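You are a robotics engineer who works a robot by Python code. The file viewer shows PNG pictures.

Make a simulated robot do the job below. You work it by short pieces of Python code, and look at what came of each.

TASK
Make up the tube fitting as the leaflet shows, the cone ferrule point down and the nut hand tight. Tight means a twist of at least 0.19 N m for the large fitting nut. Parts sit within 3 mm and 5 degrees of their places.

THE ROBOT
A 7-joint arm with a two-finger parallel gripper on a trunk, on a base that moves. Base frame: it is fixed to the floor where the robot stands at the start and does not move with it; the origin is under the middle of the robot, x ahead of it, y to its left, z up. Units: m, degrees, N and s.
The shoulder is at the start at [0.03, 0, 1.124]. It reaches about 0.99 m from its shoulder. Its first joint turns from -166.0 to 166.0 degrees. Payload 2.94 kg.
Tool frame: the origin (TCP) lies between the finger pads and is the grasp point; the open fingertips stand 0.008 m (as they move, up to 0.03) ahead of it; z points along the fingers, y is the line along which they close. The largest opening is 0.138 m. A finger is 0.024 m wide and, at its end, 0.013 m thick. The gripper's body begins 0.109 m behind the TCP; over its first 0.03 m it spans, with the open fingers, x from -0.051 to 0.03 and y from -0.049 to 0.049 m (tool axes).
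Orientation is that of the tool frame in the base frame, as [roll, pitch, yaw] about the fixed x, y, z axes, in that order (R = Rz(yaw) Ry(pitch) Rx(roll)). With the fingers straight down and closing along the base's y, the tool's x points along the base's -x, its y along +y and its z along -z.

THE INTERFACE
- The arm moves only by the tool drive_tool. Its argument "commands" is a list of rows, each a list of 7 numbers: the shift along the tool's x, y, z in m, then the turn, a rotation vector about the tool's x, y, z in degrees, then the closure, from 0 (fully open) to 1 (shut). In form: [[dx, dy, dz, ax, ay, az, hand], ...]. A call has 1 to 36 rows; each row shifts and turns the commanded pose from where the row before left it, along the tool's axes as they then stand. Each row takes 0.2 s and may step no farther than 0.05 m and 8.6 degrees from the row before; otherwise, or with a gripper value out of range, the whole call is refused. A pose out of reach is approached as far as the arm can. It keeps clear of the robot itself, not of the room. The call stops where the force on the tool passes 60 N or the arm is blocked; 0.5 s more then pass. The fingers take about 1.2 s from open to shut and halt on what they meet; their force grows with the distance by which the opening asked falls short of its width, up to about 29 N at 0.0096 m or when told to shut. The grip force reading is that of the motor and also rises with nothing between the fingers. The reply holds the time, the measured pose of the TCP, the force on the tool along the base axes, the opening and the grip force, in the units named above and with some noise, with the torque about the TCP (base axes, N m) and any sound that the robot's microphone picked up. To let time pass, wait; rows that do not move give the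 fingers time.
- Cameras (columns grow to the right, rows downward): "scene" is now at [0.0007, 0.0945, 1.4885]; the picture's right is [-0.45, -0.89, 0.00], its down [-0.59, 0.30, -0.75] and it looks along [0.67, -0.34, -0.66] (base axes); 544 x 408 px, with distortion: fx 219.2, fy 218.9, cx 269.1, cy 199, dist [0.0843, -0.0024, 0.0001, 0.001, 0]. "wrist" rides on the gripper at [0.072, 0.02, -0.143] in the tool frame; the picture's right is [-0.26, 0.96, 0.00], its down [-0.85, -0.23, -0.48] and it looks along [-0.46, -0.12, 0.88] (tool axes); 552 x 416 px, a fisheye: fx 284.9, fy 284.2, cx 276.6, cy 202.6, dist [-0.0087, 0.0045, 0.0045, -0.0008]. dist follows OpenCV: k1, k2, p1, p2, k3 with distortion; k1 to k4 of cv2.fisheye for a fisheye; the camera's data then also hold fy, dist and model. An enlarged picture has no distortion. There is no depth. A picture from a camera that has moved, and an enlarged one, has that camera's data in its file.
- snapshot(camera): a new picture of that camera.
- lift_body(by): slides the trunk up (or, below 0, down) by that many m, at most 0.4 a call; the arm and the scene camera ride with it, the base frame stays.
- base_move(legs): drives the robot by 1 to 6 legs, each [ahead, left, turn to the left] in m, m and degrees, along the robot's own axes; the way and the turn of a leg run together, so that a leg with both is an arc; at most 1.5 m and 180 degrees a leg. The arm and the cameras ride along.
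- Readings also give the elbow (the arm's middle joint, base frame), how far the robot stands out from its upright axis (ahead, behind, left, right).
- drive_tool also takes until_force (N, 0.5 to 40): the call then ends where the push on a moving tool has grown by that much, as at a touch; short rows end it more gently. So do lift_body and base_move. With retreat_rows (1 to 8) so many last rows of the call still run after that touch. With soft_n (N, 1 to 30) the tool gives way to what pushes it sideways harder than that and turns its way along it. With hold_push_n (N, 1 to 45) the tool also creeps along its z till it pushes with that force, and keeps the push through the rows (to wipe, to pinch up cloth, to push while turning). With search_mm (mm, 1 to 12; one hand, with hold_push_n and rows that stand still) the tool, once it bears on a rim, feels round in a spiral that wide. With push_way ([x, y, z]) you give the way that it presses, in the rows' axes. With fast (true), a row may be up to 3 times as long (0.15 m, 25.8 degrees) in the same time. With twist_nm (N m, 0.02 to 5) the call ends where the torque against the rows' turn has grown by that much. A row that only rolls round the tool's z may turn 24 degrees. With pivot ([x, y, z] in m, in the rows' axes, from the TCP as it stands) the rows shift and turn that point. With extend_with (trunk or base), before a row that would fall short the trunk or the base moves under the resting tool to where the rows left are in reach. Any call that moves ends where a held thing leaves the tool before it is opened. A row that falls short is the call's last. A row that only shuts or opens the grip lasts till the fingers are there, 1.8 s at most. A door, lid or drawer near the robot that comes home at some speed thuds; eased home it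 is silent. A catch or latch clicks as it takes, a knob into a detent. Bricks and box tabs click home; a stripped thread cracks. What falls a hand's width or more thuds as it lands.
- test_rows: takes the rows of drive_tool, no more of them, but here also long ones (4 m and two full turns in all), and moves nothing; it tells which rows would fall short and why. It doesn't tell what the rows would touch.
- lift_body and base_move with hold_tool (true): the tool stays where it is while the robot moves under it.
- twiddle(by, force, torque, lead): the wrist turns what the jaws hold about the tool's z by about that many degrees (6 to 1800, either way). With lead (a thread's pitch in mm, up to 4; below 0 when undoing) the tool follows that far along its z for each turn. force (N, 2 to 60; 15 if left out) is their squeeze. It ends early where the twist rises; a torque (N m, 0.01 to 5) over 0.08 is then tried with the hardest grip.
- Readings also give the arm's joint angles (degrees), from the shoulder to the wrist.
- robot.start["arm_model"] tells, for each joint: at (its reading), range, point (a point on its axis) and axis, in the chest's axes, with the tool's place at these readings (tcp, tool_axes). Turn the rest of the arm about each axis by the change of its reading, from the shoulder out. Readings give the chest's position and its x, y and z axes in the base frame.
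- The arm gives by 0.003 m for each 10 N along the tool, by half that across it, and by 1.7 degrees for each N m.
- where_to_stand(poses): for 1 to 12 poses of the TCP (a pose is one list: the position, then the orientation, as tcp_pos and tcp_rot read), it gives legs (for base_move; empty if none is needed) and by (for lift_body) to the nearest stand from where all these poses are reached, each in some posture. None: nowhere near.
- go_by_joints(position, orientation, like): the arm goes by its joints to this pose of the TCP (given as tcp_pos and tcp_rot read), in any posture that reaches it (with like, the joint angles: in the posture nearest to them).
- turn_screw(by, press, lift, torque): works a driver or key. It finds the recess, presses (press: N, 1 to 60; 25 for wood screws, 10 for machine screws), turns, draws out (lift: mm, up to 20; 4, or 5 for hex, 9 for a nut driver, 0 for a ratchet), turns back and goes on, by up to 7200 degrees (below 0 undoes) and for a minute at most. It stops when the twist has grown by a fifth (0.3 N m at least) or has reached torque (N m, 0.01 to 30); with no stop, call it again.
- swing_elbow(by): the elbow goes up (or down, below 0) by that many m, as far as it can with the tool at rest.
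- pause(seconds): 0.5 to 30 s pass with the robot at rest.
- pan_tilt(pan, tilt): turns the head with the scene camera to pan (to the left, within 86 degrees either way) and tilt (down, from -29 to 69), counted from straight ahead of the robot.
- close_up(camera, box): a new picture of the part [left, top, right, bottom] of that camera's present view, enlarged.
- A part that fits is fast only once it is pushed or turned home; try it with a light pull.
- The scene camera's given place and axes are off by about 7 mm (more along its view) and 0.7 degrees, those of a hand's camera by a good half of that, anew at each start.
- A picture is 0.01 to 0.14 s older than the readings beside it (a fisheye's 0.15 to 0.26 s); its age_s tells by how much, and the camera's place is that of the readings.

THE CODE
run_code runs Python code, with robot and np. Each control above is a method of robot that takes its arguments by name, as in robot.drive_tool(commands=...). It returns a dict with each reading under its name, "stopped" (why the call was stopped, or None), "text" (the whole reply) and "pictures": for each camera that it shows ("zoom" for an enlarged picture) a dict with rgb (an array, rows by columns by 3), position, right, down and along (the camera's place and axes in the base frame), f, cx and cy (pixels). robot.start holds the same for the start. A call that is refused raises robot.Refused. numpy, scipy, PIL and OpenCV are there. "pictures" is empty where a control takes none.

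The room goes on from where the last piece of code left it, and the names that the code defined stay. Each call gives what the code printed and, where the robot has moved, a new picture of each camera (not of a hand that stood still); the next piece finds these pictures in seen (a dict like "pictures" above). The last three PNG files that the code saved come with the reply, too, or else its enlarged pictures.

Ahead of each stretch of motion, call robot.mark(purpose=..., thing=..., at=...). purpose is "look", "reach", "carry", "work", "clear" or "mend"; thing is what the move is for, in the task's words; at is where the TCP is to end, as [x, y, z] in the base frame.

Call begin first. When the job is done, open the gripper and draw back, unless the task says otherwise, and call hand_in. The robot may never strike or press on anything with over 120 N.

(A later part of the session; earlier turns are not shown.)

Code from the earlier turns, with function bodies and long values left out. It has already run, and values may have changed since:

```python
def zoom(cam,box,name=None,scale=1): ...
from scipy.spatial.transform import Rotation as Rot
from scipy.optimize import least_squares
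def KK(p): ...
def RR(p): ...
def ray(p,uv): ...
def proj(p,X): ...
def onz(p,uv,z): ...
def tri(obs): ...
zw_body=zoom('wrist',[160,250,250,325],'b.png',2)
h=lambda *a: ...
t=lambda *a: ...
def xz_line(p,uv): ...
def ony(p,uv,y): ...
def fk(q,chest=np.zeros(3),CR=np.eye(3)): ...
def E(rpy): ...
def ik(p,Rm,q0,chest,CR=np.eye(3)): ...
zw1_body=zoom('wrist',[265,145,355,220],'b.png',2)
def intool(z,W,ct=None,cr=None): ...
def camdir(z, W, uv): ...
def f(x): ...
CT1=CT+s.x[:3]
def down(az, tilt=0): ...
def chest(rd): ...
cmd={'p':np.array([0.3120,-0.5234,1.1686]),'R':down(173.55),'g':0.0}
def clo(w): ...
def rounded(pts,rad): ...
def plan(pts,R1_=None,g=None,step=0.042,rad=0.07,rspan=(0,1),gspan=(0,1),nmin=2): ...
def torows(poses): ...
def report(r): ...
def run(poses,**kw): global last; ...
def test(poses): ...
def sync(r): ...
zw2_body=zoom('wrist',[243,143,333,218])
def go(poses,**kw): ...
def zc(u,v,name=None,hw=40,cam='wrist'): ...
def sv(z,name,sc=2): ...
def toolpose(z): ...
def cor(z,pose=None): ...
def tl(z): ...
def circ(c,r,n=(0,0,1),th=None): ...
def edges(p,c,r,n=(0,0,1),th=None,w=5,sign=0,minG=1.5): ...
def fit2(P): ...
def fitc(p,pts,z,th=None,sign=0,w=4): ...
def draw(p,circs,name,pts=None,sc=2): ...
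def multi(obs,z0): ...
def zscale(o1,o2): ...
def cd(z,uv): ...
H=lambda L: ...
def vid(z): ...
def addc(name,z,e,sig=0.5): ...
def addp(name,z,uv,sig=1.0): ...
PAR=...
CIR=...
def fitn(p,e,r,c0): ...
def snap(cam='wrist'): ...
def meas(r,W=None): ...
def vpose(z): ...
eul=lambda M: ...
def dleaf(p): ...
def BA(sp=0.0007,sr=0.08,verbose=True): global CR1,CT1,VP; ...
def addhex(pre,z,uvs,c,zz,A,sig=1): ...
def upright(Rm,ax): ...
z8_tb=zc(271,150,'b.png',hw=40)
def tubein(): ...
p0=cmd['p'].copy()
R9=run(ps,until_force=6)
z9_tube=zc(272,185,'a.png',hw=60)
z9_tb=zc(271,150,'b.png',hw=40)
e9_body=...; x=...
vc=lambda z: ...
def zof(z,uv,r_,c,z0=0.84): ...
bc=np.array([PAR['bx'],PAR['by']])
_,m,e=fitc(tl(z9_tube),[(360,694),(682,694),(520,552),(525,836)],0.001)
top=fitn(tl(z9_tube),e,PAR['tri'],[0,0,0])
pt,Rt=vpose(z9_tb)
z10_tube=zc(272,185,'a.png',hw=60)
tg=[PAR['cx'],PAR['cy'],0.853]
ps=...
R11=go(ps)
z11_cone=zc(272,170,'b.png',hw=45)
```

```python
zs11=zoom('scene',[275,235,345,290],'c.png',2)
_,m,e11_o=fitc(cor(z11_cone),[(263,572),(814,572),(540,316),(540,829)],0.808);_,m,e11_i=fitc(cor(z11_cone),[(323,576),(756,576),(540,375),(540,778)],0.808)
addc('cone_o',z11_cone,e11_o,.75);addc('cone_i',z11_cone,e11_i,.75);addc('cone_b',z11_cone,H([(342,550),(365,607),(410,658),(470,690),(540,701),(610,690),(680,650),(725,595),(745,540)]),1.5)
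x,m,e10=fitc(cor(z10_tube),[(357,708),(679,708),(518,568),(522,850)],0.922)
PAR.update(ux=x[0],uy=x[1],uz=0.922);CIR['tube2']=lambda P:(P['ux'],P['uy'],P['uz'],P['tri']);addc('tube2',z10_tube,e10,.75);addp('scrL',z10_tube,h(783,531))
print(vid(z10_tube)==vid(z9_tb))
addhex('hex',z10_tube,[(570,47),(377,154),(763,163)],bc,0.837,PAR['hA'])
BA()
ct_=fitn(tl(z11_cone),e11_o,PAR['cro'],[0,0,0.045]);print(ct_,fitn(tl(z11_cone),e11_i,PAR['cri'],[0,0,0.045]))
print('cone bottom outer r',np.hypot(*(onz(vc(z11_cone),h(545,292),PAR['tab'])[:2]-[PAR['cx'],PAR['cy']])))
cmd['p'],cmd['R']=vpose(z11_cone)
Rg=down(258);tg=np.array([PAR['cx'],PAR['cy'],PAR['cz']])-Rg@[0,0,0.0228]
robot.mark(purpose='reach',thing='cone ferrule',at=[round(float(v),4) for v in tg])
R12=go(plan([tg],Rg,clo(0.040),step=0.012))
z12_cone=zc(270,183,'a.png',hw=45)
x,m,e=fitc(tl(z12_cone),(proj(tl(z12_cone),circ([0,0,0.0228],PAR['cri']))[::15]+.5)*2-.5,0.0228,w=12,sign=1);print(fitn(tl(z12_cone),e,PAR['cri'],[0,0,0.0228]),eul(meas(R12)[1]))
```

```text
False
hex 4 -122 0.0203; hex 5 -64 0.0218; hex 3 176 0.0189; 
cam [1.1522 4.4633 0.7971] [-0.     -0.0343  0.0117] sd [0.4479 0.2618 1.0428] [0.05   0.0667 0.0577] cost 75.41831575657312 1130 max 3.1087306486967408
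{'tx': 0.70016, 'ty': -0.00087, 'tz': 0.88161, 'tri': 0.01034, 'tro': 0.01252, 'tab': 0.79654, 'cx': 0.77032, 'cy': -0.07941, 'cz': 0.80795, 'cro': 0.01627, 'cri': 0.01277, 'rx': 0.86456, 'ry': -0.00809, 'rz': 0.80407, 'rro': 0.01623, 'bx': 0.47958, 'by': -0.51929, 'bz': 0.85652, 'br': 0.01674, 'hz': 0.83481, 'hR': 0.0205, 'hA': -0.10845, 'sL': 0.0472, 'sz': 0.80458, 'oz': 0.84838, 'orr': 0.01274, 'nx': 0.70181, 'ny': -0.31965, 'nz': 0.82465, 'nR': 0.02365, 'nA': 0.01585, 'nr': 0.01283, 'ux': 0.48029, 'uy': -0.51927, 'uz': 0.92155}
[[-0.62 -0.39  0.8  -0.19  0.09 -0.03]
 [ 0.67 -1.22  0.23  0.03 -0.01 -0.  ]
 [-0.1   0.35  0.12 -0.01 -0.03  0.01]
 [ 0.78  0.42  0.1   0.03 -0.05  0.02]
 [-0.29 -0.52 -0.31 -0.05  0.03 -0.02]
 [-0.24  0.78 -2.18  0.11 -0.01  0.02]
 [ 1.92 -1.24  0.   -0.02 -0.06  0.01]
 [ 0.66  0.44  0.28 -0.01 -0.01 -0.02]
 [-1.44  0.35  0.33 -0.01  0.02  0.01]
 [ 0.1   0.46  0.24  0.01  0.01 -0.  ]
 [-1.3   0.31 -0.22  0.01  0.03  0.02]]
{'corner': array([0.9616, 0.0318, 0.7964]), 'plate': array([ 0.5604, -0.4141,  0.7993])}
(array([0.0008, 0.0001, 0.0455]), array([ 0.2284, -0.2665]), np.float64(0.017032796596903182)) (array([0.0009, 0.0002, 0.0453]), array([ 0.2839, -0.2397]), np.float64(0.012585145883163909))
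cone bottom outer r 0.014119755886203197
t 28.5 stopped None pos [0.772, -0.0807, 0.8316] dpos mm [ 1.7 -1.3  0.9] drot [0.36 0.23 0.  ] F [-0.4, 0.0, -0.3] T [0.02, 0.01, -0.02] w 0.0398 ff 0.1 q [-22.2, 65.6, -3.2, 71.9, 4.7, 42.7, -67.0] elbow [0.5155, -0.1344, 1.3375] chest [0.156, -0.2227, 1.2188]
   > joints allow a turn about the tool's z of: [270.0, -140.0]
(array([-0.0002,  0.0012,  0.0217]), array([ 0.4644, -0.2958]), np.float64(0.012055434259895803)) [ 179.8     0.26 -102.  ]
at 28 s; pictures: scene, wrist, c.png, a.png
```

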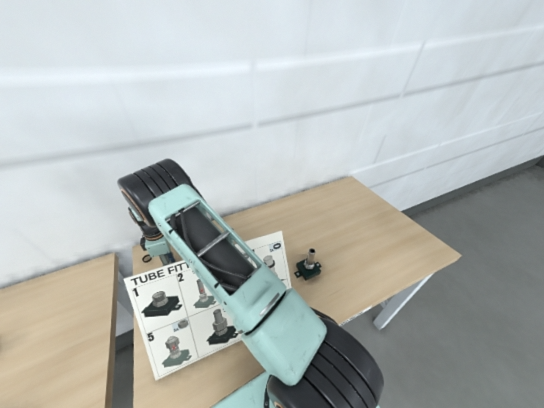

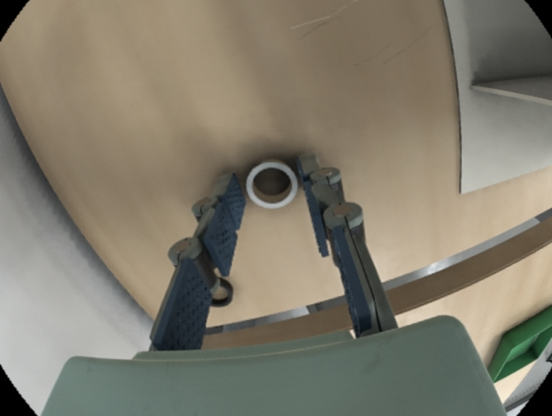

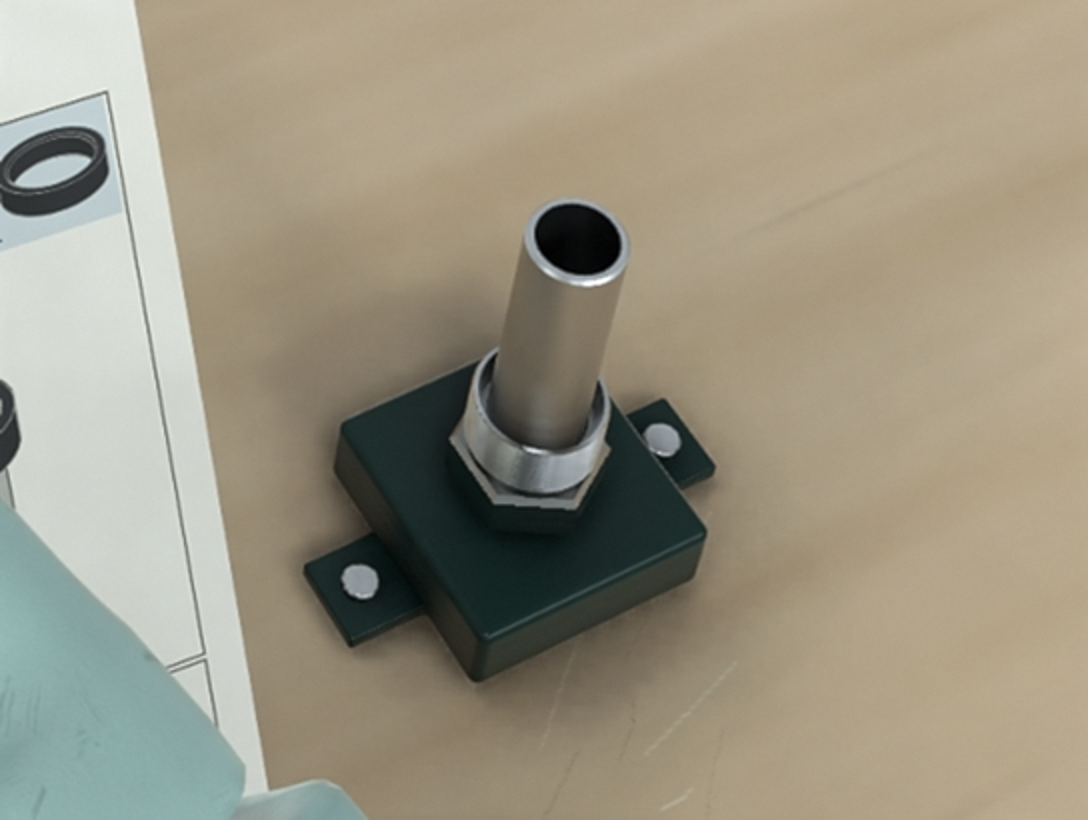

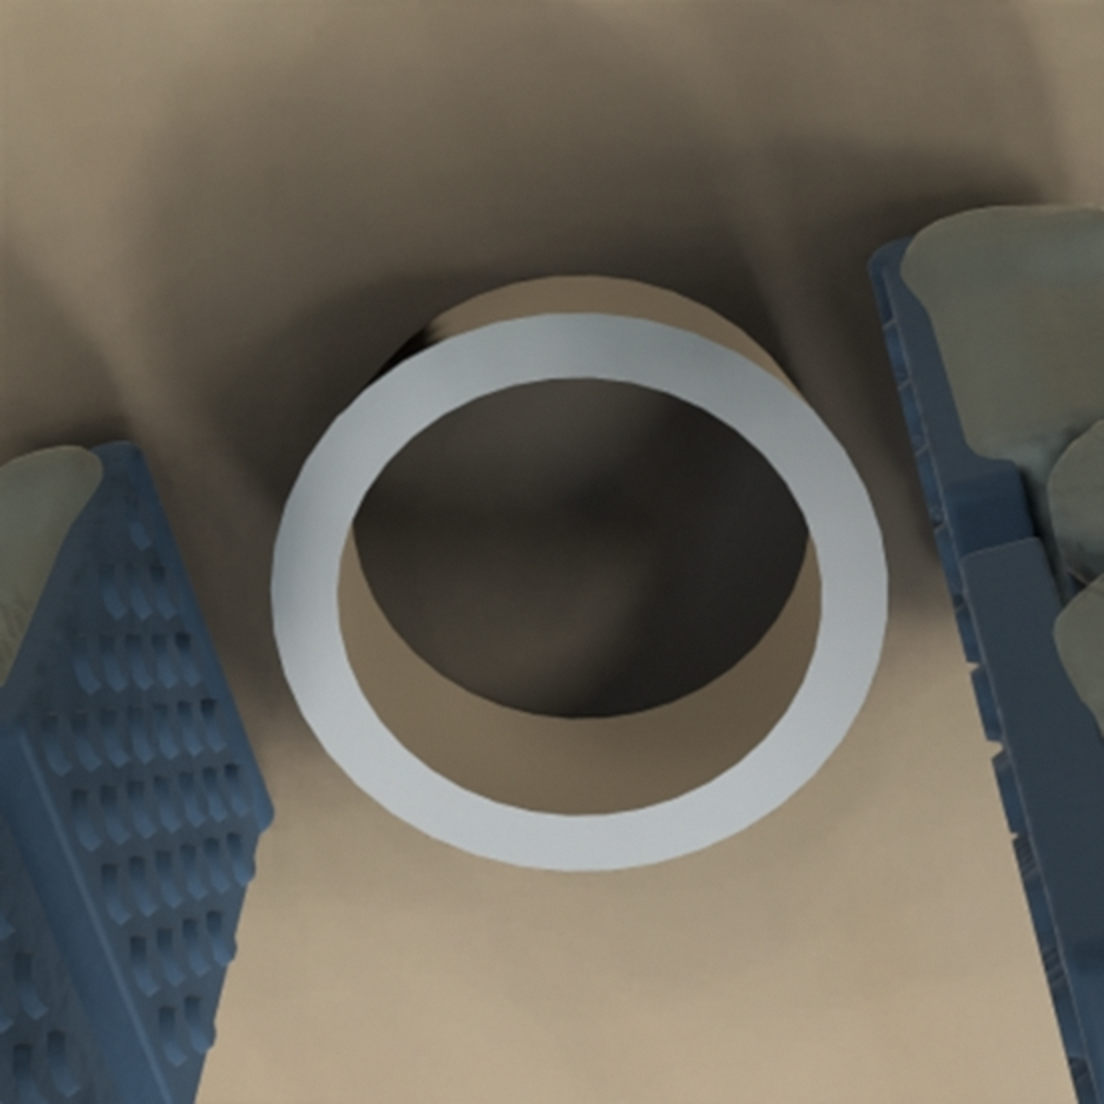

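```python
def autoc(z,c,r_,sign=0,w=12,th=None,n=(0,0,1)):
    p=tl(z);c=np.array(c,float);n=np.array(n,float)
    for ww in (w,4,2):
        e=edges(p,c,r_,n=n,th=th,w=ww,sign=sign)
        if ww==w:
            x,_=fit2(onz(p,e,c[2]));c=CT1+(np.r_[x[:2],c[2]]-CT1)*r_/x[2]
        else:
            c,t_,m=fitn(p,e,r_,c);n=np.r_[np.radians(t_),1]
    return c,t_,m,e
def rel(d=(0,0,0),g=None,rv=(0,0,0)):
    return (cmd['p']+cmd['R']@np.array(d,float),cmd['R']@Rot.from_rotvec(rv,degrees=True).as_matrix(),cmd['g'] if g is None else g)
addc('cone_i',z12_cone,e,.75)
robot.mark(purpose='reach',thing='cone ferrule',at=[0.7703,-0.0794,0.8307])
R13=run([rel((0,0.001,0),clo(0.036)),rel((0,0.001,0),clo(0.0265))])
z13=zc(270,183,'a.png',hw=45);print(autoc(z13,[0,0,0.0217],PAR['cri'],1)[:3],autoc(z13,[0,0,0.0217],PAR['cro'],-1)[:3])
```

```text
t 29.5 stopped None pos [0.7703, -0.0782, 0.8315] dpos mm [1.  1.  0.8] drot [-0.13  0.34 -0.2 ] F [-0.3, 0.3, 0.2] T [0.03, 0.0, -0.01] w 0.0319 ff 13.6 q [-22.6, 65.6, -3.4, 71.8, 4.5, 43.1, -66.5] elbow [0.5168, -0.1355, 1.3372] chest [0.1561, -0.2226, 1.2188]
   > joints allow a turn about the tool's z of: [270.0, -140.0]
(array([-0.0002, -0.0002,  0.0213]), array([-0.0899, -0.2796]), np.float64(0.010807669726610805)) (array([-0.0002, -0.0003,  0.0214]), array([-0.1082, -0.1954]), np.float64(0.018400045701045392))
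at 30 s; pictures: scene, wrist, a.png
```

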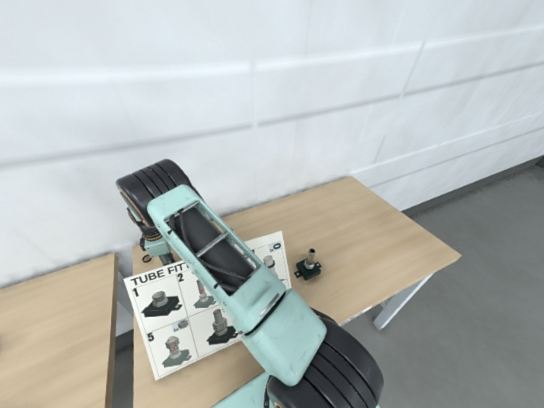

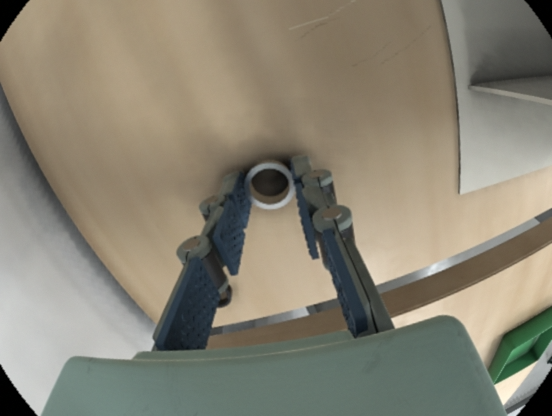

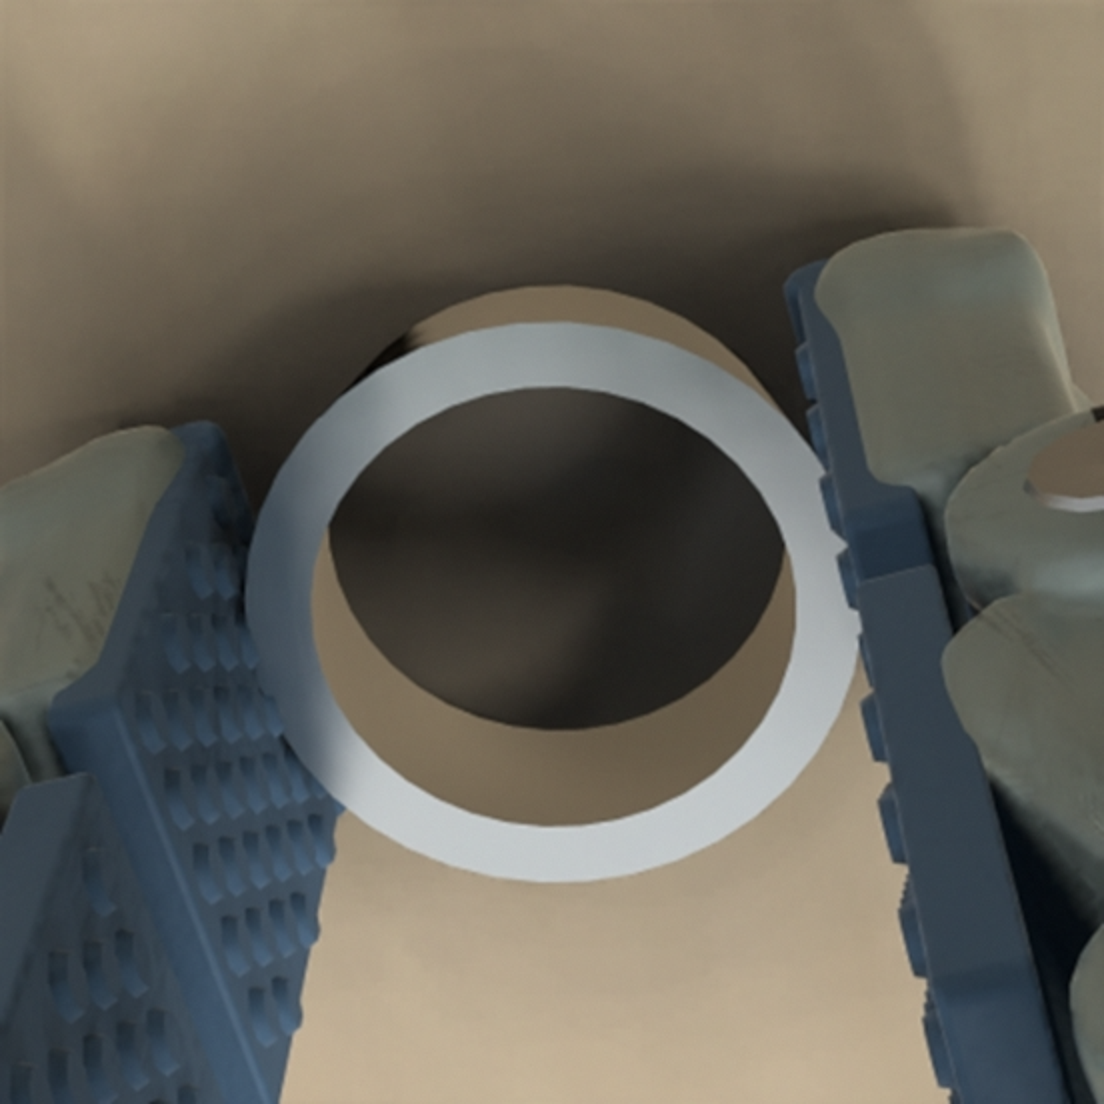

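```python
cmd['p']=np.array([PAR['cx'],PAR['cy'],PAR['cz']+0.0213]);cmd['R']=meas(R13)[1]
tg=[PAR['ux'],PAR['uy'],0.968]
ps=plan([[PAR['cx'],PAR['cy'],0.92],[0.72,-0.30,0.98],[0.64,-0.545,0.995],[tg[0],tg[1]-0.006,0.995],tg],down(250),rad=0.10,rspan=(0.1,0.9))
print(len(ps),np.array([dleaf(p[0]) for p in ps]).min())
robot.mark(purpose='carry',thing='cone ferrule',at=[round(float(v),4) for v in tg])
R14=go(ps)
z14=zc(270,175,'a.png',hw=45);z14_b=zc(271,145,'b.png',hw=40);z14_s=zc(250,97,'c.png')
print(autoc(z14,[0,0,0.0214],PAR['cri'],0,w=4)[:3],toolpose(z14)[0],eul(meas(R14)[1]))
```

```text
20 0.11720273754825568
t 34.0 stopped None pos [0.4794, -0.5183, 0.9672] dpos mm [-0.9  1.  -0.8] drot [-0.2  -0.25  0.1 ] F [0.0, 1.2, 0.5] T [-0.01, 0.0, 0.0] w 0.0319 ff 13.5 q [33.3, 28.3, -5.9, 120.2, 5.4, 31.5, -119.7] elbow [0.339, -0.3568, 1.5193] chest [0.1561, -0.2227, 1.2183]
   > joints allow a turn about the tool's z of: [340.0, -110.0]
(array([-0.    , -0.0002,  0.0208]), array([ 0.3622, -0.0822]), np.float64(0.013149643309647366)) [ 0.4794 -0.5195  0.9666] [-179.71   -0.06 -109.86]
at 34 s; pictures: scene, wrist, a.png, b.png, c.png
```

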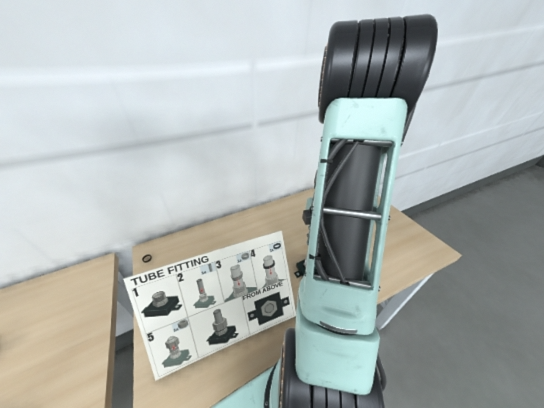

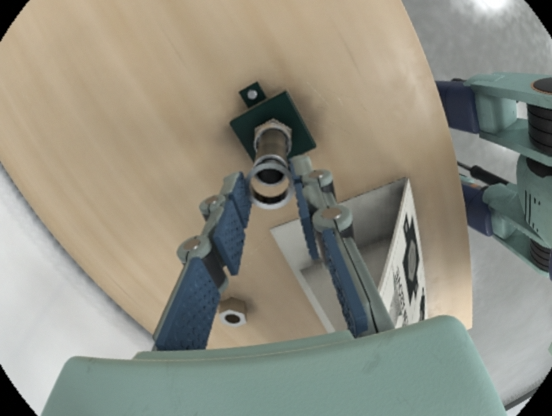

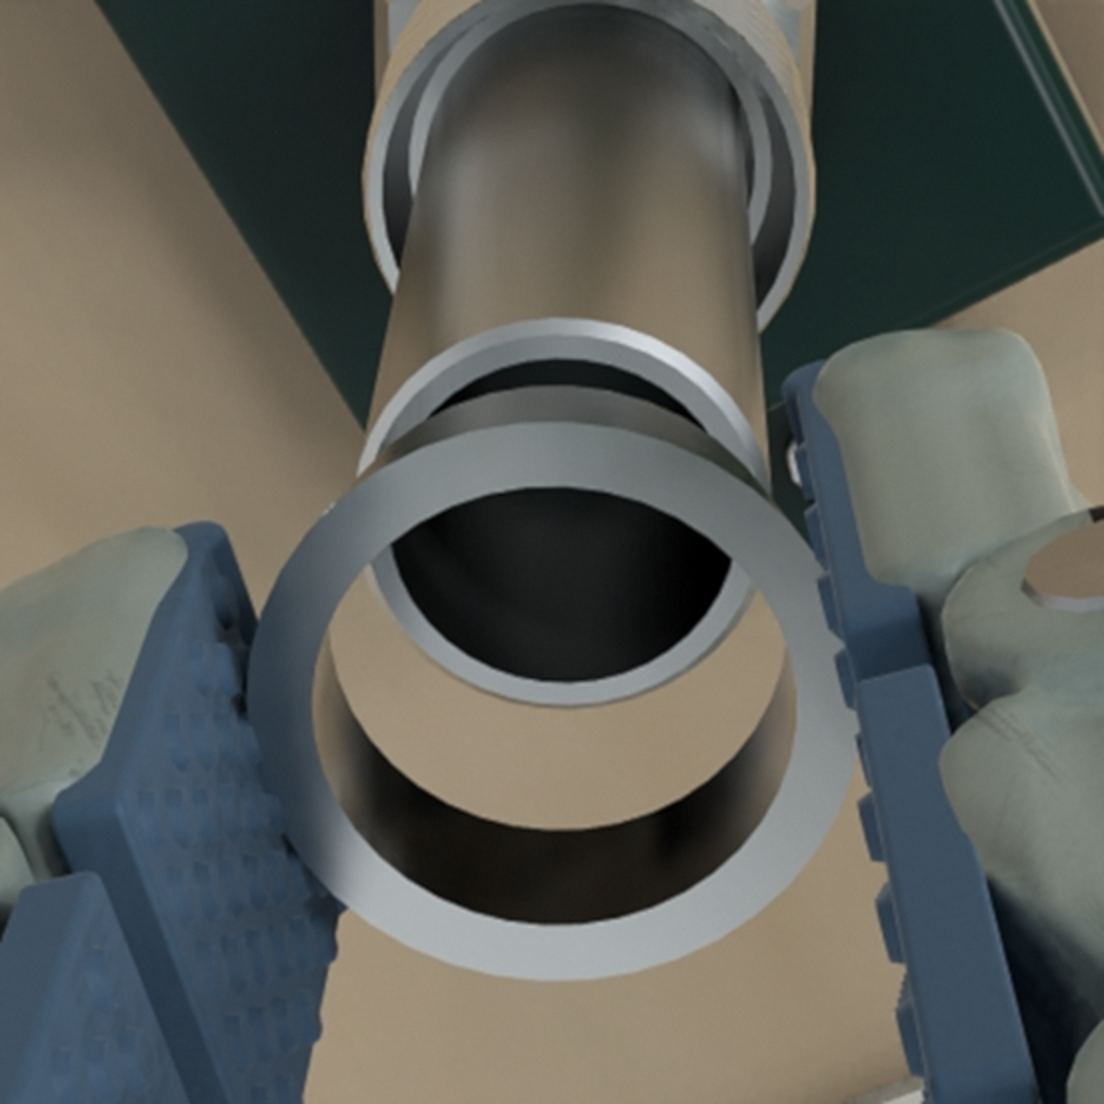

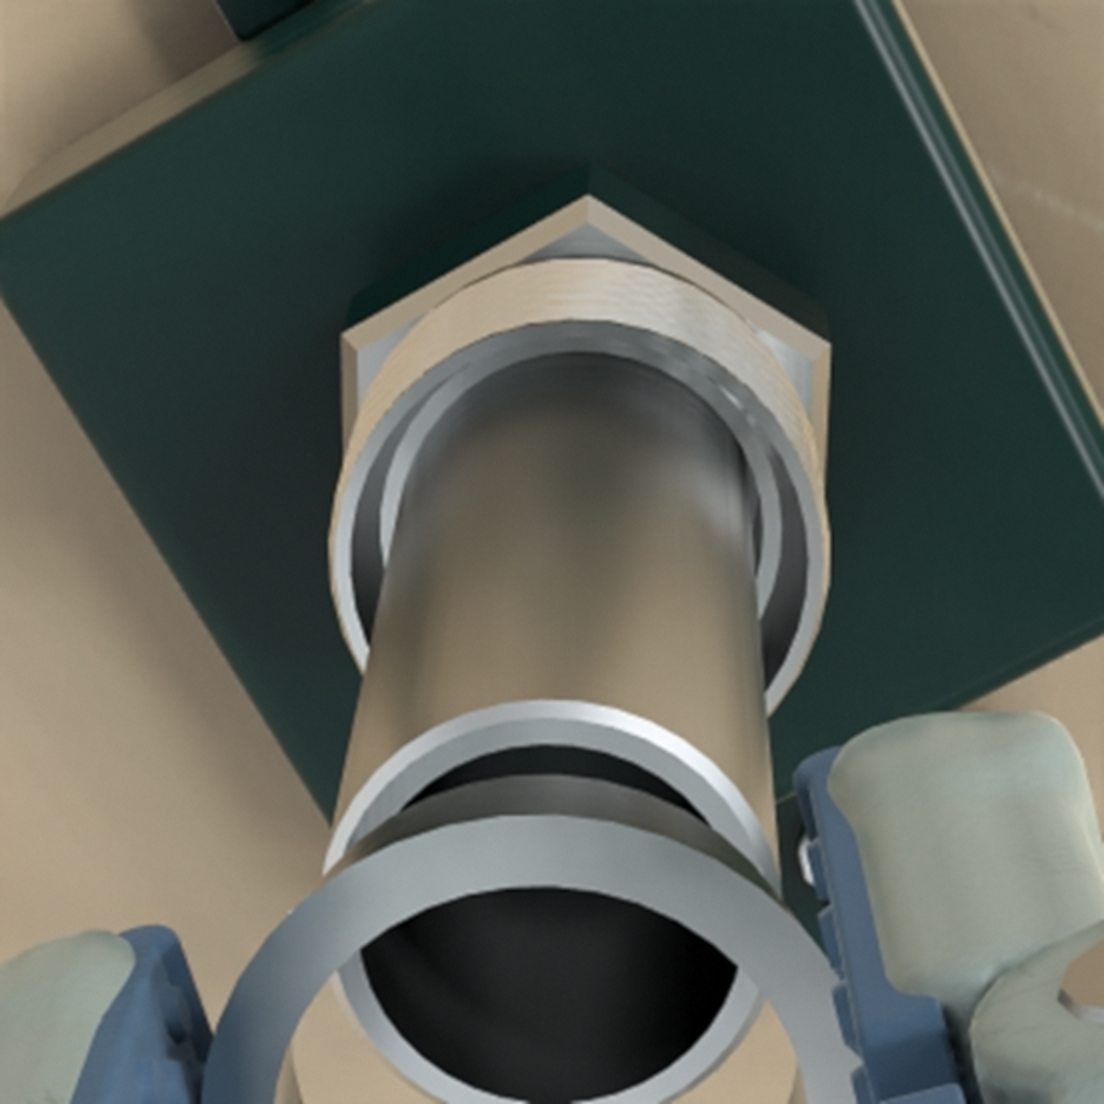

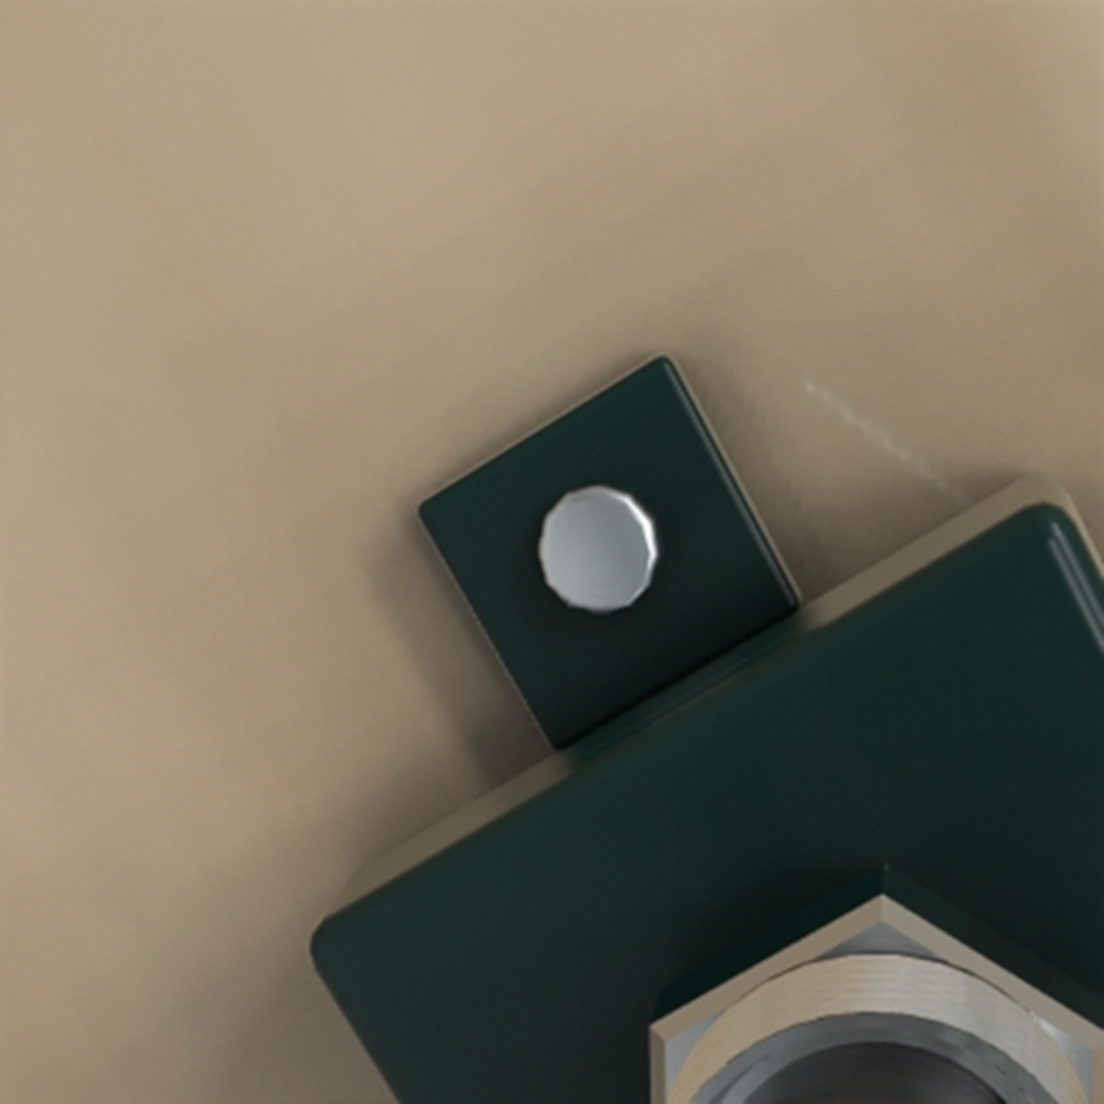

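```python
def arcs(p,L_,z,sign=0,w=3):
    allp=[u for a in L_ for u in a];x,_=fit2(onz(p,H(allp),z));ths=[]
    for a in L_:
        P=onz(p,H(a),z);an=np.unwrap(np.arctan2(P[:,1]-x[1],P[:,0]-x[0]));ths+=list(np.arange(an.min(),an.max(),np.radians(3)))
    ths=np.array(ths)
    for ww in (w,2):
        e=edges(p,[x[0],x[1],z],x[2],th=ths,w=ww,sign=sign);x,m=fit2(onz(p,e,z))
    return x,m,e
def byr(p,e,r_,n,c0):  # centre of a circle of known radius and normal
    D=np.atleast_2d(ray(p,e));o=np.array(p['position']);n=np.array(n,float)
    def f(x):
        s=((x-o)@n)/(D@n);return (np.linalg.norm(o+D*s[:,None]-x,axis=1)-r_)*1000
    s=least_squares(f,c0,x_scale=1e-3,loss='soft_l1',f_scale=0.05);return s.x
x,m,e14=arcs(cor(z14),[[(440,405),(490,372),(555,359),(620,371),(680,408)],[(396,560),(420,610),(480,664),(565,682),(650,659),(705,610),(727,570)]],0.9216,1);print(x,m,len(e14))
addc('tube2',z14,e14,.75);addhex('hex',z14_b,[(588,195),(342,335),(831,346)],bc,0.835,PAR['hA']);addp('scrR',z14_s,h(599,550))
BA(verbose=False);pt,Rt=vpose(z14);print(pt,eul(Rt),{k:round(PAR[k],5) for k in('ux','uy','uz','bx','by','bz','cri','tri','tro')})
U=np.array([PAR['ux'],PAR['uy'],PAR['uz']]);print('tube top in tool',Rt.T@(U-pt),byr(tl(z14),e14,PAR['tri'],Rt.T@[0,0,-1],[0,0,.045]))
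x,m,eb=arcs(tl(z14),[[(345,695),(390,762),(470,814),(560,830),(650,814),(725,765),(765,710)]],0.0327,-1);print('cone bottom',x,m,byr(tl(z14),eb,PAR['cri'],[0,0,1],[0,0,.033]))
x,m,et=arcs(tl(z14),[[(345,810),(400,875),(480,915),(560,925),(650,908),(720,866),(770,805)],[(410,532),(480,497),(555,486),(640,500),(720,547)]],0.0213,1);print('cone top',x,m,fitn(tl(z14),et,PAR['cri'],[0,0,.021]))
```

```text
[ 0.4793 -0.5203  0.0102] 0.011239988835194843 80
hex 4 -125 0.021; hex 5 -67 0.021; hex 3 176 0.0203; 
[ 0.4798 -0.5192  0.968 ] [-179.69   -0.03 -109.85] {'ux': np.float64(0.48011), 'uy': np.float64(-0.51946), 'uz': np.float64(0.92121), 'bx': np.float64(0.47961), 'by': np.float64(-0.51934), 'bz': np.float64(0.85619), 'cri': np.float64(0.01276), 'tri': np.float64(0.01033), 'tro': np.float64(0.01251)}
tube top in tool [ 0.0001 -0.0002  0.0468] [ 0.0001 -0.0002  0.0468]
cone bottom [-0.0003 -0.0003  0.0128] 0.010212694287588253 [-0.0001 -0.0002  0.0323]
cone top [-0.0002 -0.0002  0.0128] 0.011838482222803481 (array([-0.0001, -0.0002,  0.021 ]), array([ 0.0825, -0.1941]), np.float64(0.0102935380108405))
at 34 s; pictures: none, as the robot has not moved
```

```python
def line(pts,Rm,step,g=None):
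    out=[];p=cmd['p']
    for q_,st in zip(pts,step):
        n=max(1,int(np.ceil(np.linalg.norm(q_-p)/st)))
        out+=[(p+(q_-p)*(i+1)/n,Rm,cmd['g'] if g is None else g) for i in range(n)];p=q_
    return out
cmd['p'],cmd['R']=vpose(z14);Rm=cmd['R'];CB=np.array([-0.0002,-0.00025,0.0325]);B=np.array([PAR['bx'],PAR['by'],PAR['bz']])
ps=line([U+[0,0,0.003]-Rm@CB,U-[0,0,0.004]-Rm@CB,B-[0,0,0.0012]-Rm@CB],Rm,[0.004,0.0025,0.005])
robot.mark(purpose='carry',thing='cone ferrule',at=[round(float(v),4) for v in ps[-1][0]])
R15=run(ps,until_force=4)
z15=zc(270,185,'a.png',hw=60);print(toolpose(z15)[0],eul(meas(R15)[1]))
```

```text
t 38.5 stopped stopped in row 19: the force on the tool changed by as much as was asked; the commanded pose now lies on the row's line, as far along as the tool got pos [0.4789, -0.5182, 0.8888] dpos mm [-0.2  1.2  1.3] drot [-0.06  0.03 -0.05] F [0.4, -0.3, 0.5] T [-0.02, -0.01, 0.02] w 0.0319 ff 13.4 q [35.7, 39.4, -3.4, 119.6, 6.2, 20.8, -120.6] elbow [0.3764, -0.3975, 1.4762] chest [0.1554, -0.2221, 1.2188]
   > joints allow a turn about the tool's z of: [350.0, -110.0]
   > stopped in row 19: the force on the tool changed by as much as was asked; the commanded pose now lies on the row's line, as far along as the tool got
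[ 0.4776 -0.5203  0.8897] [-179.68   -0.1  -109.91]
at 39 s; pictures: scene, wrist, a.png
```

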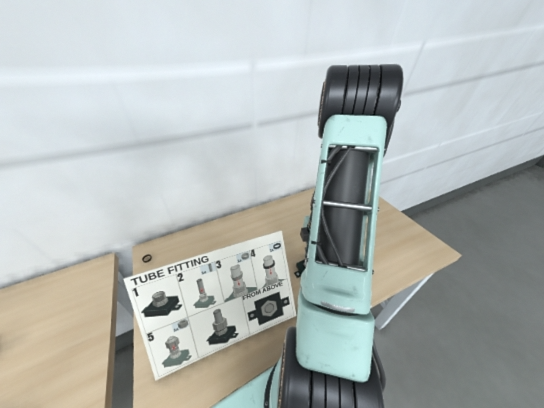

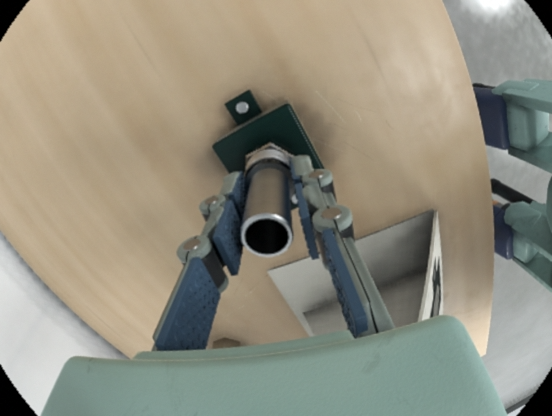

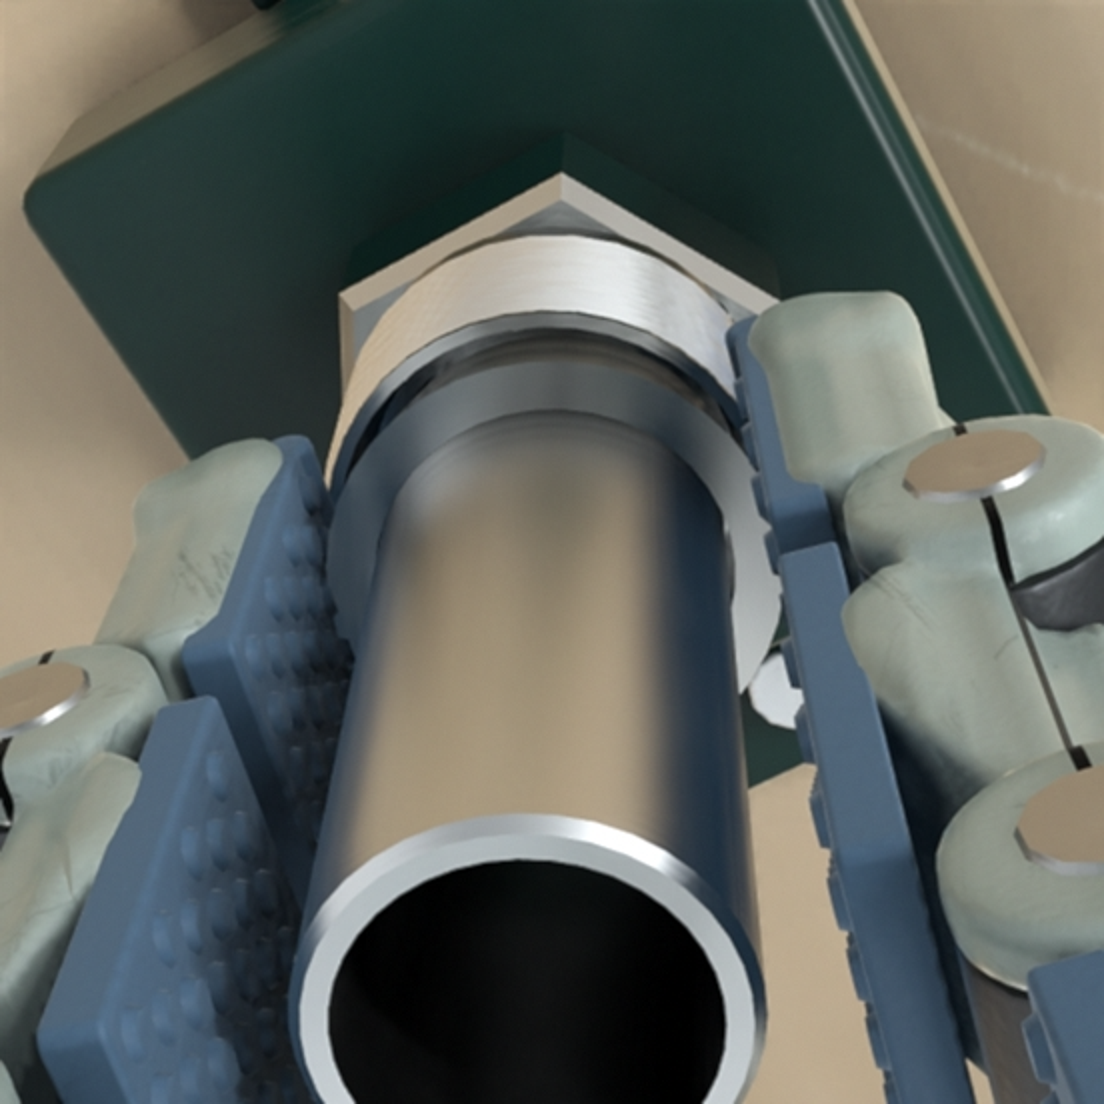

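```python
print(len(ps));z15_t=zc(268,232,hw=45);z15_s=zc(243,107,'c.png')
robot.mark(purpose='clear',thing='cone ferrule',at=[0.479,-0.5193,0.889])
R16=run([rel(g=clo(0.046))])
z16=zc(270,185,'a.png',hw=60);z16_t=zc(268,232,'b.png',hw=45)
print(autoc(z15_t,[0,0,-0.032],PAR['tri'],1,w=20)[:3],autoc(z16_t,[0,0,-0.032],PAR['tri'],1,w=20)[:3])
```

```text
19
t 39.1 stopped None pos [0.4788, -0.5181, 0.8888] dpos mm [-0.3  1.3  1.3] drot [-0.06  0.03 -0.05] F [0.0, -0.4, -0.5] T [-0.01, -0.01, -0.01] w 0.0455 ff 0.0 q [35.7, 39.4, -3.4, 119.7, 6.2, 20.8, -120.6] elbow [0.3764, -0.3975, 1.4762] chest [0.1555, -0.2221, 1.2189]
   > mean force: [-0.13, -0.36, 0.09]
   > joints allow a turn about the tool's z of: [350.0, -110.0]
(array([ 0.0001, -0.0005, -0.0339]), array([-0.252 ,  0.0371]), np.float64(0.008180280229986778)) (array([-0.0005, -0.0012, -0.0338]), array([0.0447, 0.3658]), np.float64(0.007842561222444477))
at 39 s; pictures: scene, wrist, c.png, a.png, b.png
```

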